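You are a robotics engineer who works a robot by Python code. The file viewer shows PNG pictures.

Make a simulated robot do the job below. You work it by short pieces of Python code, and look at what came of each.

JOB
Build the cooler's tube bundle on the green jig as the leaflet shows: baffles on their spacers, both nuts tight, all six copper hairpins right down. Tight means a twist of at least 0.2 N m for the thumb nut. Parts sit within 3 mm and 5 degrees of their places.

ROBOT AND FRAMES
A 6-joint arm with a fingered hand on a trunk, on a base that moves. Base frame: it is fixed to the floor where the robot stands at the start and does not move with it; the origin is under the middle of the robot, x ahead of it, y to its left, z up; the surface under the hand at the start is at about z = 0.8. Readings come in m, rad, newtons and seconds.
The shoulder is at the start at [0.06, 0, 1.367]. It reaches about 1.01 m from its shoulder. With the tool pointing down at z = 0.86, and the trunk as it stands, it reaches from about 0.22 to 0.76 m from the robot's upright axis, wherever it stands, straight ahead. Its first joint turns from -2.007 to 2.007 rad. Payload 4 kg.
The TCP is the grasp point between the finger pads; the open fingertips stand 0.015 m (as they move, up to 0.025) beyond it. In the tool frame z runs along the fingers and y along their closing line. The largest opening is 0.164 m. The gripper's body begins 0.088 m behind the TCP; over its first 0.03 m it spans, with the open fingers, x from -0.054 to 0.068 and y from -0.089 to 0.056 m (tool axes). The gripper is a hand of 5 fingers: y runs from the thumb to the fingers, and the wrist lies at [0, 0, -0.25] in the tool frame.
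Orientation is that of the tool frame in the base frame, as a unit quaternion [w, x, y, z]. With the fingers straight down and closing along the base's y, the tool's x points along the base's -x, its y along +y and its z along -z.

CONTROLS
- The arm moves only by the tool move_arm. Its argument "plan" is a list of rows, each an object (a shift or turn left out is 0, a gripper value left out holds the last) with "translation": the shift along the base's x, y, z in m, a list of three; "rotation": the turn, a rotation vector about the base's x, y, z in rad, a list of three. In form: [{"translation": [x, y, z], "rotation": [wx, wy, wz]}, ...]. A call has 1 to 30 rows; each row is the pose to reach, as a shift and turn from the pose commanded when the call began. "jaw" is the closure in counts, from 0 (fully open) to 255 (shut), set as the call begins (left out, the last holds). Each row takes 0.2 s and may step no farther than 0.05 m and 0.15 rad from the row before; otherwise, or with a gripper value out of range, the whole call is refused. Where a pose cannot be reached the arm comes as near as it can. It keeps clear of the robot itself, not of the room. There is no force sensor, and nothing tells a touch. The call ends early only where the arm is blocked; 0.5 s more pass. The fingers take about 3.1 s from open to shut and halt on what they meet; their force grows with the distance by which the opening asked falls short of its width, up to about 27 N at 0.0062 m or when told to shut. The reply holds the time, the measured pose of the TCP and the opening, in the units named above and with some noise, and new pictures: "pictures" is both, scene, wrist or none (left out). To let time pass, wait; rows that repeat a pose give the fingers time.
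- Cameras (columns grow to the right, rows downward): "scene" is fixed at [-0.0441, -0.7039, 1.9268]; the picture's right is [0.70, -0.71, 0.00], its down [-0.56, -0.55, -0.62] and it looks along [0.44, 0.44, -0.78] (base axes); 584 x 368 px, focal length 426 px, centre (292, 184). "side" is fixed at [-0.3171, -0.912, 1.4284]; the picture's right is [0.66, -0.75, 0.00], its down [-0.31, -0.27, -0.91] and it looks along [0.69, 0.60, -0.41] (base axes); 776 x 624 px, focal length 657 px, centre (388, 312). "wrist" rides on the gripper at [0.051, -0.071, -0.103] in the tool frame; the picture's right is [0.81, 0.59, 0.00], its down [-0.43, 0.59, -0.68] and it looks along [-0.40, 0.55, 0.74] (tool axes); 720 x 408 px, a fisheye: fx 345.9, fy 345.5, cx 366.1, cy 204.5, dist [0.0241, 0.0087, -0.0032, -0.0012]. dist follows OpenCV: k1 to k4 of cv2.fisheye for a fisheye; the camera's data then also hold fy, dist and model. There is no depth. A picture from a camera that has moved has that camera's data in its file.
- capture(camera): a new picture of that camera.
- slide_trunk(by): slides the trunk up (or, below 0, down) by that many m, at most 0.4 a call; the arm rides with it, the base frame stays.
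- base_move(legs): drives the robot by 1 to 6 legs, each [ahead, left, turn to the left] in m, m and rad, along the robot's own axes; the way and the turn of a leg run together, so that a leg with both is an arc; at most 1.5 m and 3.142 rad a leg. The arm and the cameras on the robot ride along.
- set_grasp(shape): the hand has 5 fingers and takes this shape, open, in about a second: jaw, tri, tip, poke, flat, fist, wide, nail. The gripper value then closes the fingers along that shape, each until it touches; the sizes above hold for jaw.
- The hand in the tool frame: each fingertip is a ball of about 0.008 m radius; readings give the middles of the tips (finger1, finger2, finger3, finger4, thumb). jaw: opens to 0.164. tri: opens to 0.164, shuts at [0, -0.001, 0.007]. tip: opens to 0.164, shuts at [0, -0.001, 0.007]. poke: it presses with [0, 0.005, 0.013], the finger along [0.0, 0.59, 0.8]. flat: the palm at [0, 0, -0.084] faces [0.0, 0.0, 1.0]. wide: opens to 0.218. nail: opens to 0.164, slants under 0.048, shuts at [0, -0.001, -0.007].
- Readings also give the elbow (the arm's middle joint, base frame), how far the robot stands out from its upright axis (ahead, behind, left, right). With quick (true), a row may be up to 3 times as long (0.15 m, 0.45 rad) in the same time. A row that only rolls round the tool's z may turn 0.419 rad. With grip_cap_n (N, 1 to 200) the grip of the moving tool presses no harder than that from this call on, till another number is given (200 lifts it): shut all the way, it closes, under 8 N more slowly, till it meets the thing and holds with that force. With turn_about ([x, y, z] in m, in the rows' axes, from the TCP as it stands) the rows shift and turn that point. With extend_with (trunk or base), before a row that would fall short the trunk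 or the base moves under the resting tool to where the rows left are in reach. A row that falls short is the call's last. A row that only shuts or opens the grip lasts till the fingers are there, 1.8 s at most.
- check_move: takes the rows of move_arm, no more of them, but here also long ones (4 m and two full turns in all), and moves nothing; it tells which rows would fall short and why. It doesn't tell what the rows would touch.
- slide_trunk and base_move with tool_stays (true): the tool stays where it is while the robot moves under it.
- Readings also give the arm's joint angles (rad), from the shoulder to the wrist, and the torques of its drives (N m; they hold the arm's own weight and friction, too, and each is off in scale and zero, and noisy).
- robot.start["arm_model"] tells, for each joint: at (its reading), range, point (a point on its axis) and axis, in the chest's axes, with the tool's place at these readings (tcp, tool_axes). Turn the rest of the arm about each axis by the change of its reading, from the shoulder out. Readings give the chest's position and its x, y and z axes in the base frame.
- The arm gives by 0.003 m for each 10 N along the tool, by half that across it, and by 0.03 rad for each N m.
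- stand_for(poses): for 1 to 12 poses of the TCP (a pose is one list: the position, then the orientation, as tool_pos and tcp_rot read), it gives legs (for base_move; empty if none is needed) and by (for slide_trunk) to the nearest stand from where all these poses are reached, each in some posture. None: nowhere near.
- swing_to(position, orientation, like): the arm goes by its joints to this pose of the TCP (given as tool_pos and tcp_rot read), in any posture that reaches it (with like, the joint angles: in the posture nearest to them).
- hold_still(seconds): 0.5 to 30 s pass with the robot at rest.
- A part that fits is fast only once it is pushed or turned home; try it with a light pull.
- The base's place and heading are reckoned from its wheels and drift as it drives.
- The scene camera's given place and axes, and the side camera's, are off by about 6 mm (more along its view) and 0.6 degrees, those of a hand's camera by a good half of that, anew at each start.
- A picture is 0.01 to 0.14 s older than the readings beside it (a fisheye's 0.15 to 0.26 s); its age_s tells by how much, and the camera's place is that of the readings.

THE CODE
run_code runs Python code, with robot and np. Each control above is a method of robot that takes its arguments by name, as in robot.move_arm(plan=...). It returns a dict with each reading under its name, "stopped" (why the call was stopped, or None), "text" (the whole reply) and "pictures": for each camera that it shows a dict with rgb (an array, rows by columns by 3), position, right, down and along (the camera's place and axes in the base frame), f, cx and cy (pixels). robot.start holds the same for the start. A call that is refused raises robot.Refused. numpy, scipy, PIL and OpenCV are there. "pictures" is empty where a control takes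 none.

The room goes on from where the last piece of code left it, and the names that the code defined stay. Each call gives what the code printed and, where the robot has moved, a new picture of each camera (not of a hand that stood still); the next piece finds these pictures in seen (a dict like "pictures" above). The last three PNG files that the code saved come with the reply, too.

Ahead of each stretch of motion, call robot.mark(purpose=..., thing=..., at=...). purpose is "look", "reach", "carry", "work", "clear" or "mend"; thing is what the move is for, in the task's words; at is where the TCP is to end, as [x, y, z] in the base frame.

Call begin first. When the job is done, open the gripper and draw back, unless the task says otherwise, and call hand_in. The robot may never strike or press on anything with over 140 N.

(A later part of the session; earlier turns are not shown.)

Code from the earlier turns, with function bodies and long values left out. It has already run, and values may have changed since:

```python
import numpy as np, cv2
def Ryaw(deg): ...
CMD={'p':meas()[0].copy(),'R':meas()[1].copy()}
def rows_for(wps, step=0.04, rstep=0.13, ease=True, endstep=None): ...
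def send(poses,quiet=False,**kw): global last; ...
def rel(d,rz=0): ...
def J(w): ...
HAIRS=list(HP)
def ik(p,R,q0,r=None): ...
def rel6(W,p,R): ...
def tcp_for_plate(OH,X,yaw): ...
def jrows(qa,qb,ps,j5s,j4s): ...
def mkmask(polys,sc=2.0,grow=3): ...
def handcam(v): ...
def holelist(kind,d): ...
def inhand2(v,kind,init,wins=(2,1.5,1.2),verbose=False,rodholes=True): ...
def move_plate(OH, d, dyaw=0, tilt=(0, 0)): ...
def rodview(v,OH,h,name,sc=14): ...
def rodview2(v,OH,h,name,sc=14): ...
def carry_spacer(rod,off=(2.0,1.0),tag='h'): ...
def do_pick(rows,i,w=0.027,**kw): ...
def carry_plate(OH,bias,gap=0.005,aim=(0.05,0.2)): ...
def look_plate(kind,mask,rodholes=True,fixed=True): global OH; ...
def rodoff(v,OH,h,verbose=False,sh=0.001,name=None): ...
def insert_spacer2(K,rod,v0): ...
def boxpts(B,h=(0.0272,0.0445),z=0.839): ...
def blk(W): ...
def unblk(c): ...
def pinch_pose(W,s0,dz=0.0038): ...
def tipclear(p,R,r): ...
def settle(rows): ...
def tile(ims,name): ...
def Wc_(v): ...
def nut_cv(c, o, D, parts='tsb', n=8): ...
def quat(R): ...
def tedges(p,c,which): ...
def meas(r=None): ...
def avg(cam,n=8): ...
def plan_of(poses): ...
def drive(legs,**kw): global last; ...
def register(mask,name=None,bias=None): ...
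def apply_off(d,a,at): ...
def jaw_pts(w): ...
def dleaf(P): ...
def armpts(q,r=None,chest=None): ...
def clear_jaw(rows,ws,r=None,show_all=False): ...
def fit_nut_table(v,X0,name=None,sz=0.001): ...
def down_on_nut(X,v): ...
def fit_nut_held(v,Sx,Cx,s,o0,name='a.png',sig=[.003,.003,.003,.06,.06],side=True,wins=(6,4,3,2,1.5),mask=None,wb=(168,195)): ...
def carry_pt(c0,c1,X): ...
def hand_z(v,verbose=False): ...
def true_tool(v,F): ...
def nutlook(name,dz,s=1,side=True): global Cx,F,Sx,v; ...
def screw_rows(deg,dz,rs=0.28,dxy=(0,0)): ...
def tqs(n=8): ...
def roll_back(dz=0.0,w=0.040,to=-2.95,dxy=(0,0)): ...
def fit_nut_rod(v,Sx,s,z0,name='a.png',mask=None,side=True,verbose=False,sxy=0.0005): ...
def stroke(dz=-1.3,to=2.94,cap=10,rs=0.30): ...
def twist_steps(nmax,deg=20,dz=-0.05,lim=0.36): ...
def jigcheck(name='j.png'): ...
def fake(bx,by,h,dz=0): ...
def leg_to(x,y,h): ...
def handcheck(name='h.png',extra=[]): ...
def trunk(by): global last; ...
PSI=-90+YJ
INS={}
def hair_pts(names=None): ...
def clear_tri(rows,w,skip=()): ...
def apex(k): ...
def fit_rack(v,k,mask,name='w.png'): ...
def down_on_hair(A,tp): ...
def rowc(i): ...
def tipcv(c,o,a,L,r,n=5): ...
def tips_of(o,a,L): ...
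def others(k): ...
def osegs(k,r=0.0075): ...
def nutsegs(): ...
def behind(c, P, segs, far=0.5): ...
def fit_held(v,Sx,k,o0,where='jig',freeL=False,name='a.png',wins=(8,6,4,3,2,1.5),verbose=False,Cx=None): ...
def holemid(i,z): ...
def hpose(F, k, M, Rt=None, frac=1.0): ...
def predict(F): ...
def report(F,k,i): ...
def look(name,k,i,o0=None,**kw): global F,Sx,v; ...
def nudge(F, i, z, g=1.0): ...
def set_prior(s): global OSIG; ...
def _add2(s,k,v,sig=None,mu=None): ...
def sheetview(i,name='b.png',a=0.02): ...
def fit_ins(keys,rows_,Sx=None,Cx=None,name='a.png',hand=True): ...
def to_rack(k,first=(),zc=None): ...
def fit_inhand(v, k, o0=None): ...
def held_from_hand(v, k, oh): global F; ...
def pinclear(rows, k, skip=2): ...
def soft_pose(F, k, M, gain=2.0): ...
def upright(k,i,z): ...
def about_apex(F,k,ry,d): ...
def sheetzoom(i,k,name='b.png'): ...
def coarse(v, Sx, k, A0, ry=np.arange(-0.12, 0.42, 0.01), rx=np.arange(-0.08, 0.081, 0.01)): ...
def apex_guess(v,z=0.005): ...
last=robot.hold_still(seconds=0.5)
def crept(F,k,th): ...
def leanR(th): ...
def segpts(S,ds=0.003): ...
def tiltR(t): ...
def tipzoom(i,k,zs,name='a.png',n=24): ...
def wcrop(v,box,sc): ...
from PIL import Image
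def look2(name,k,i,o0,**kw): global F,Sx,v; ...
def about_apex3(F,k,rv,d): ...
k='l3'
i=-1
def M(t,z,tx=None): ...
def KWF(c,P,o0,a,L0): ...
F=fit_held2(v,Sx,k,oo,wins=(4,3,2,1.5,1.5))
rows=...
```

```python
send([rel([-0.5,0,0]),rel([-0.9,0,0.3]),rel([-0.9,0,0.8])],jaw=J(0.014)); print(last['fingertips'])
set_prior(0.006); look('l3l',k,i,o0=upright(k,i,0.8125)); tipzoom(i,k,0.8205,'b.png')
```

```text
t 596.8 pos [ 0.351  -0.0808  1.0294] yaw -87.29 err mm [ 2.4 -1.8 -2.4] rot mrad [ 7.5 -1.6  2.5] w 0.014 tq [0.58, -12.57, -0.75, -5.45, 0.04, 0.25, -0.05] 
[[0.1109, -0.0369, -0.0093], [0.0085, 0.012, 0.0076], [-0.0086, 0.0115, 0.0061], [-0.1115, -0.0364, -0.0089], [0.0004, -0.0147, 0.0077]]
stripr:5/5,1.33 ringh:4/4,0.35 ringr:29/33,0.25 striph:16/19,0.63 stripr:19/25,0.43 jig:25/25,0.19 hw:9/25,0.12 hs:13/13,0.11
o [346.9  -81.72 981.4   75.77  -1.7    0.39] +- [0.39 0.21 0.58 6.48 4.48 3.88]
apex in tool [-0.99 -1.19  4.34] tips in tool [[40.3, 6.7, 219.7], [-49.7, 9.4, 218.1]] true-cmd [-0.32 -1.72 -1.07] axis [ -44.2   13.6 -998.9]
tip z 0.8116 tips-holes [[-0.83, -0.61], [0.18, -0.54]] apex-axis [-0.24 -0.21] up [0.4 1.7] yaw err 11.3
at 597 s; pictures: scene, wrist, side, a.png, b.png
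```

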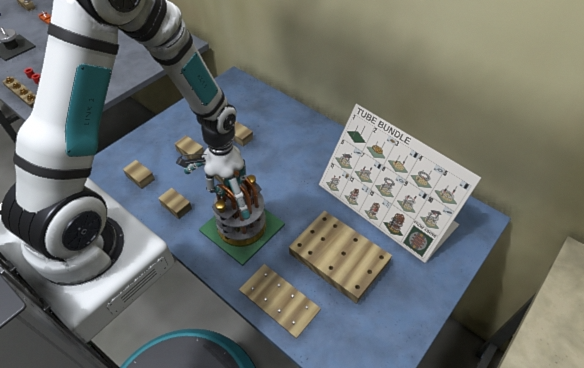

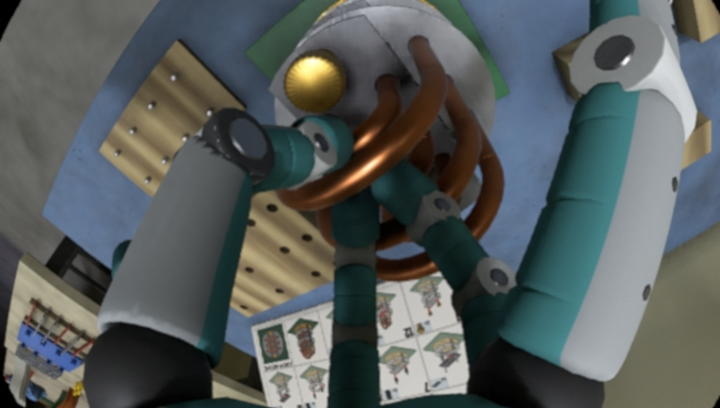

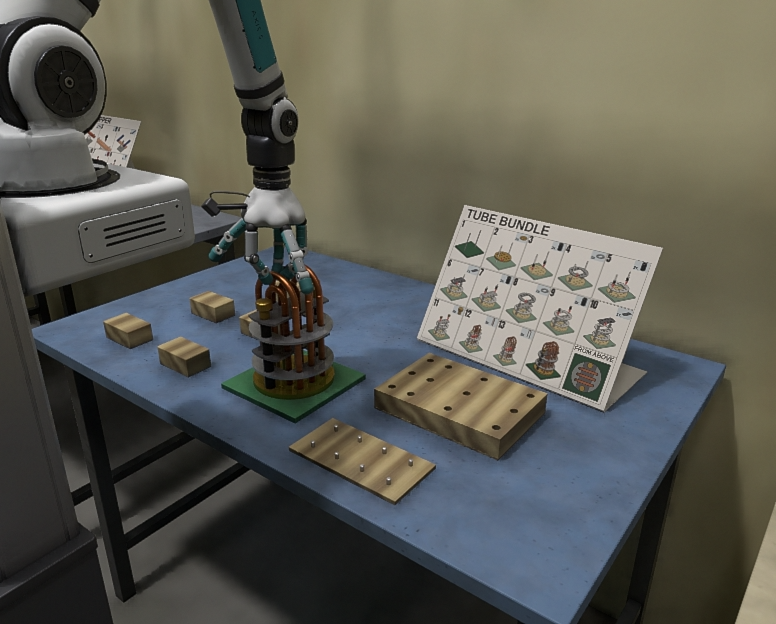

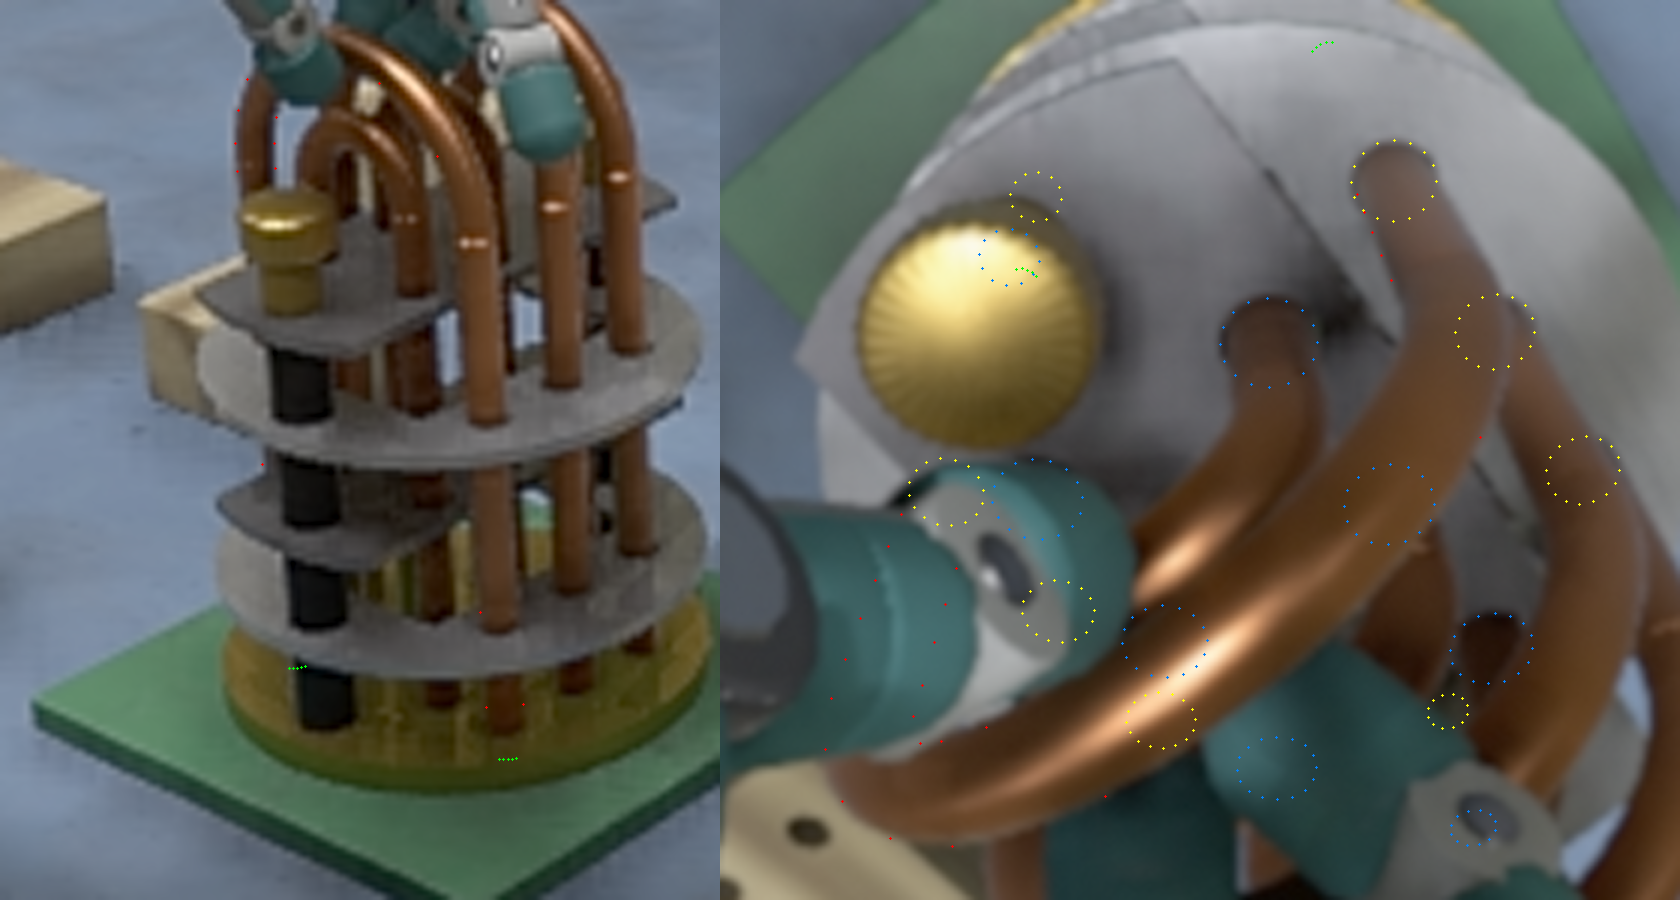

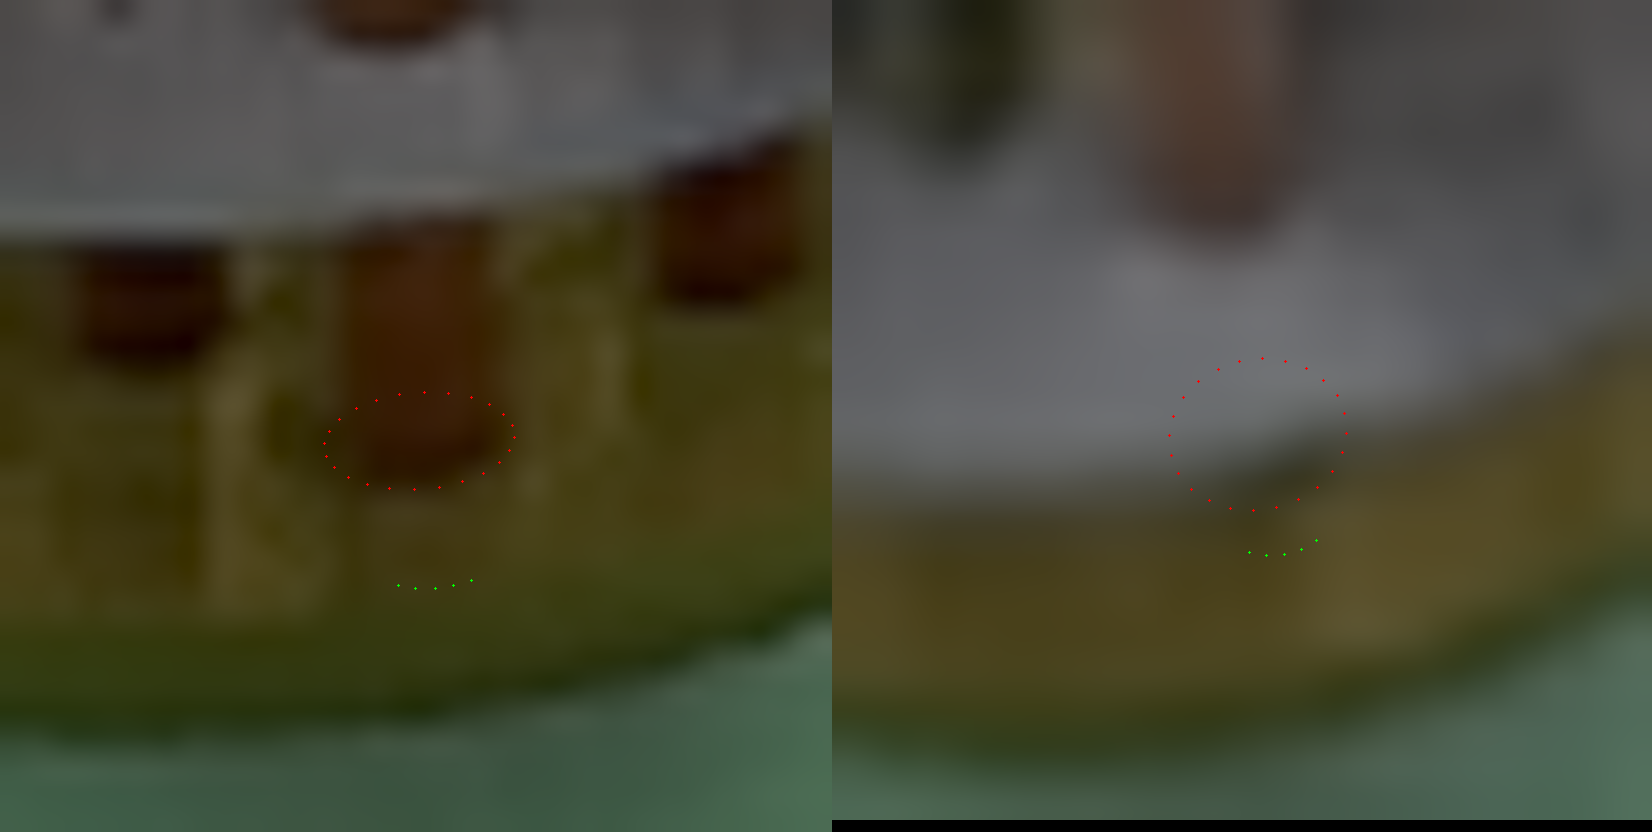

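```python
INS['l3']=upright('l3',-1,0.8108); HAIRS.remove('l3')
pend=np.array([0.352,-0.045,1.19])
robot.mark(purpose='clear',thing='tube bundle',at=pend.tolist())
send([rel([0,0,5]),rel([0,0,16]),rel([0,0,32])])
rows=rows_for([(CMD['p']+[0,0.004,0.04],CMD['R']),(pend,Ryaw(PSI))],step=0.016)
send(rows,jaw=0)
Fi=fit_ins(['s1','s2','s3','l1','l2','l3'],[1,0,-1,1,0,-1],hand=False); print(last['gripper_width'])
```

```text
t 597.8 pos [ 0.3487 -0.0807  1.0623] yaw -87.29 err mm [ 0.1 -1.7 -1.5] rot mrad [ 7.5 -1.6  2.5] w 0.0131 tq [0.07, -11.32, -0.38, -6.8, 0.0, 0.21, -0.12] 
t 600.3 pos [ 0.3528 -0.0467  1.1895] yaw -85.98 err mm [ 0.8 -1.7 -0.5] rot mrad [5.7 0.2 3.2] w 0.1613 tq [-0.79, -9.02, -0.71, -10.43, 0.05, 0.08, -0.06] 
s1s:13/16,0.21 s1c:22/29,0.60 s2s:11/12,0.16 s2c:22/26,0.69 s3s:10/10,0.07 s3c:28/32,0.49 l1s:31/35,0.14 l1c:37/38,0.38 l2s:18/18,0.09 l2c:26/30,0.30 l3s:22/22,0.06 l3c:33/36,0.20
hr [5.5] +- [0.08]
s1 [407.42 -77.94 981.03  67.52   0.01  -0.05] +- [0.55 0.62 0.61 9.44 4.   3.99]
s2 [376.69 -79.08 981.58  66.26   0.14   0.33] +- [0.53 0.63 1.05 9.21 3.99 3.97]
s3 [346.61 -81.04 981.12  63.26   0.16   0.27] +- [0.51 0.63 0.78 9.08 3.99 3.95]
l1 [406.52 -77.11 980.82  61.33   0.09   0.01] +- [0.51 0.57 0.4  6.83 3.98 3.83]
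l2 [377.23 -79.61 980.66  64.16   0.13   0.61] +- [0.5  0.59 0.54 5.7  3.99 3.89]
l3 [347.32 -81.77 980.64  65.53   0.    -0.21] +- [0.48 0.6  0.45 5.76 3.99 3.85]
0.1613
at 600 s; pictures: scene, wrist, side, a.png
```

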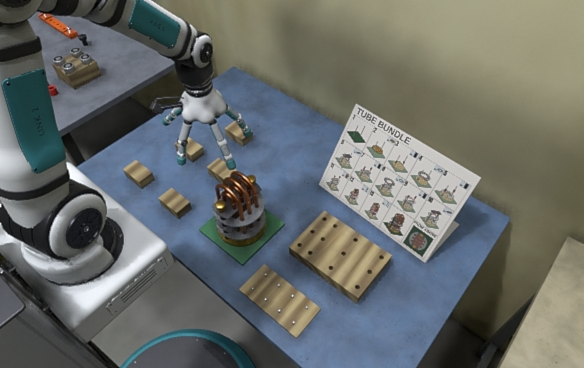

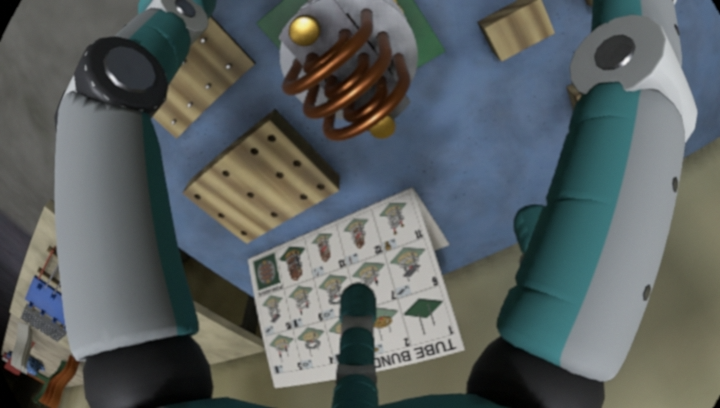

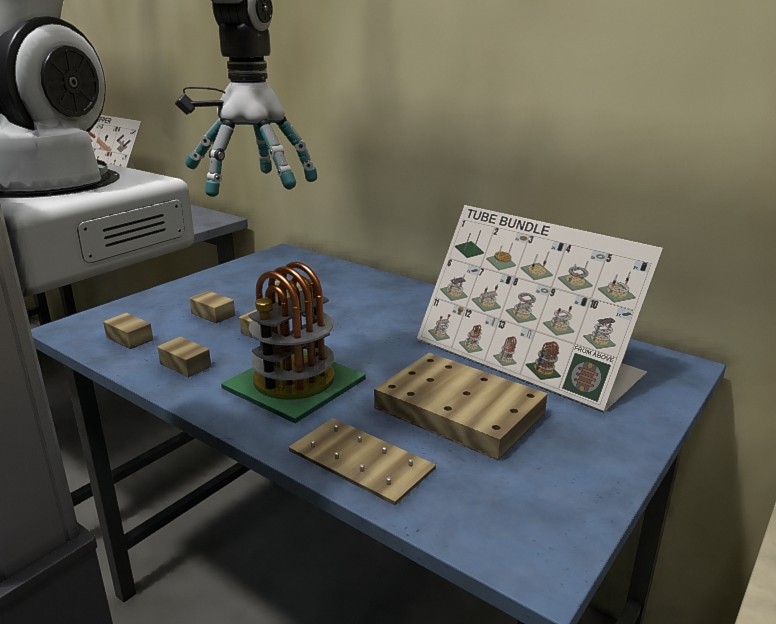

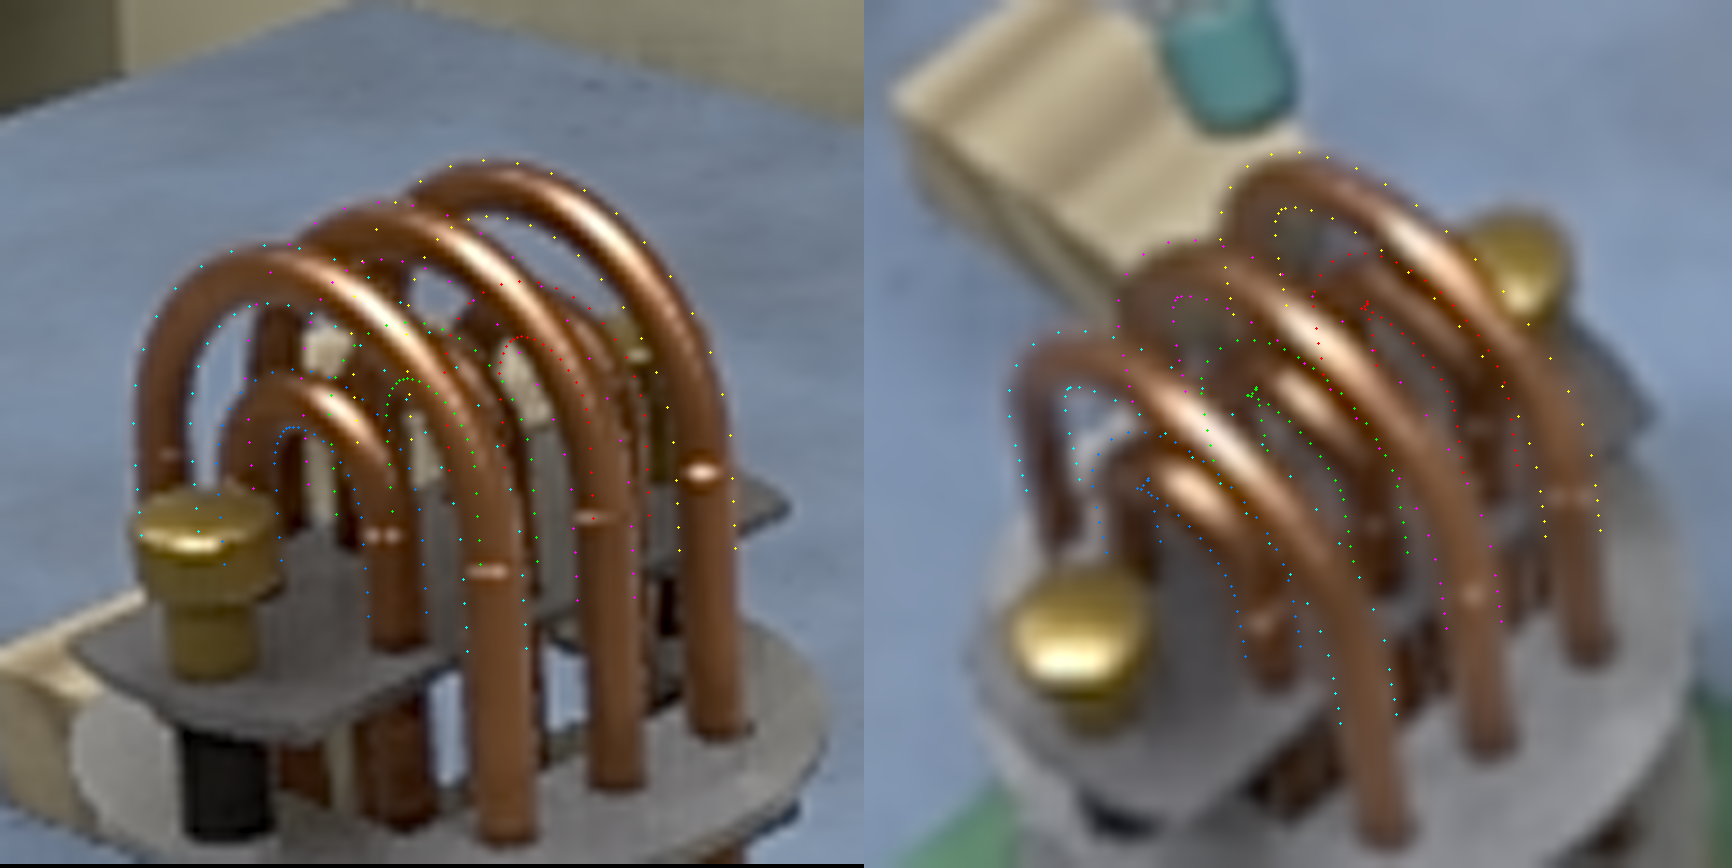

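```python
Sx=avg('side',24); Cx=avg('scene',24)
def rc(v,box,sc):
    im=np.clip(v['rgbf'],0,255).astype(np.uint8)
    return cv2.resize(im[box[1]:box[3],box[0]:box[2]],None,fx=sc,fy=sc,interpolation=cv2.INTER_CUBIC)
Image.fromarray(np.hstack([rc(Sx,(215,250,375,430),5),rc(Sx,(500,320,620,410),10)[:, :900]])).save('a.png')
P0=robot.start['pictures']; print(list(P0))
ims=[np.hstack([P0[c]['rgb'],np.clip(x['rgbf'],0,255).astype(np.uint8)]) for c,x in (('side',Sx),('scene',Cx)) if c in P0]
W=max(m.shape[1] for m in ims); Image.fromarray(np.vstack([np.pad(m,((0,0),(0,W-m.shape[1]),(0,0))) for m in ims])).save('b.png')
```

```text
['scene', 'wrist', 'side']
at 600 s; pictures: a.png, b.png
```

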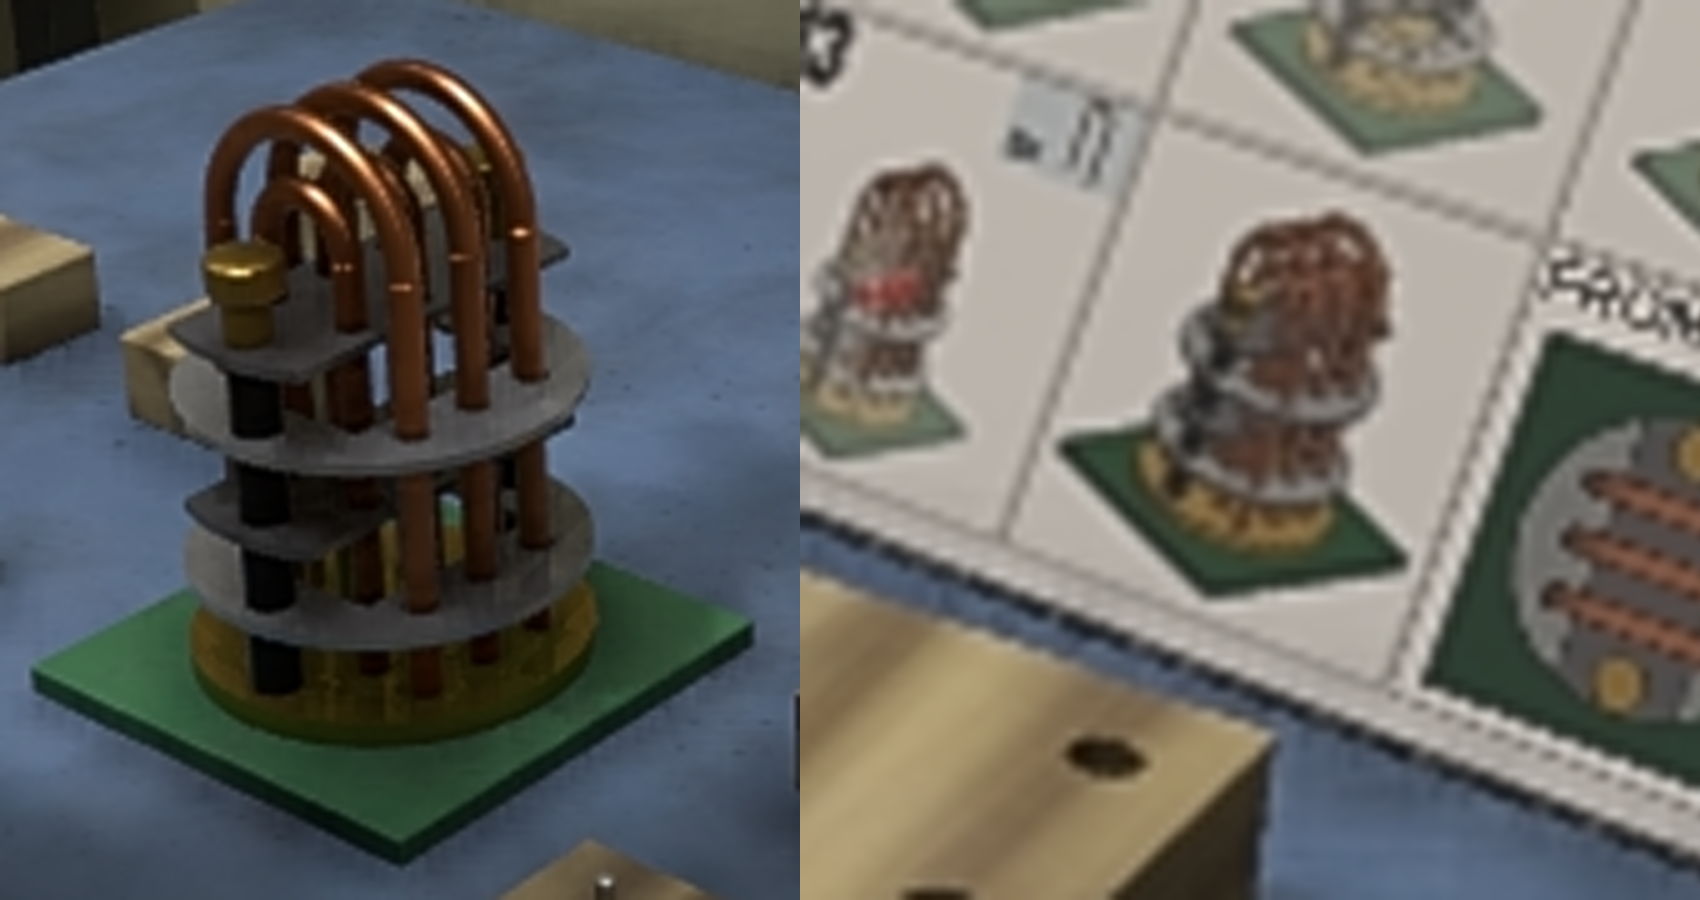

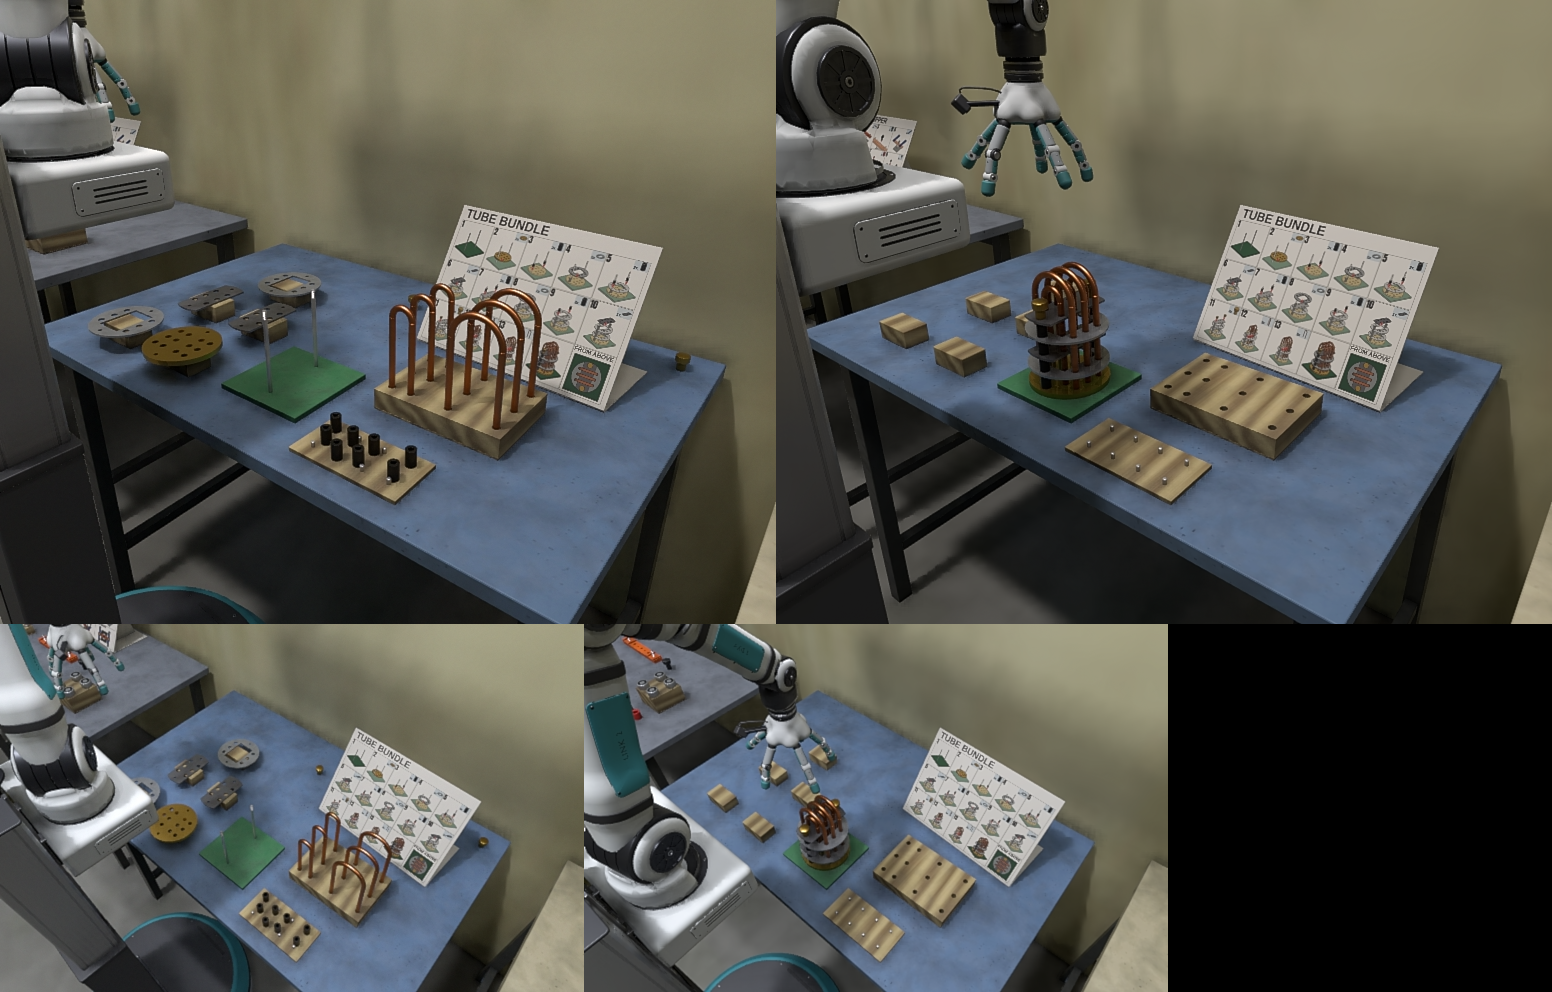

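Request:
hand_in()

```text
Handed in.
```

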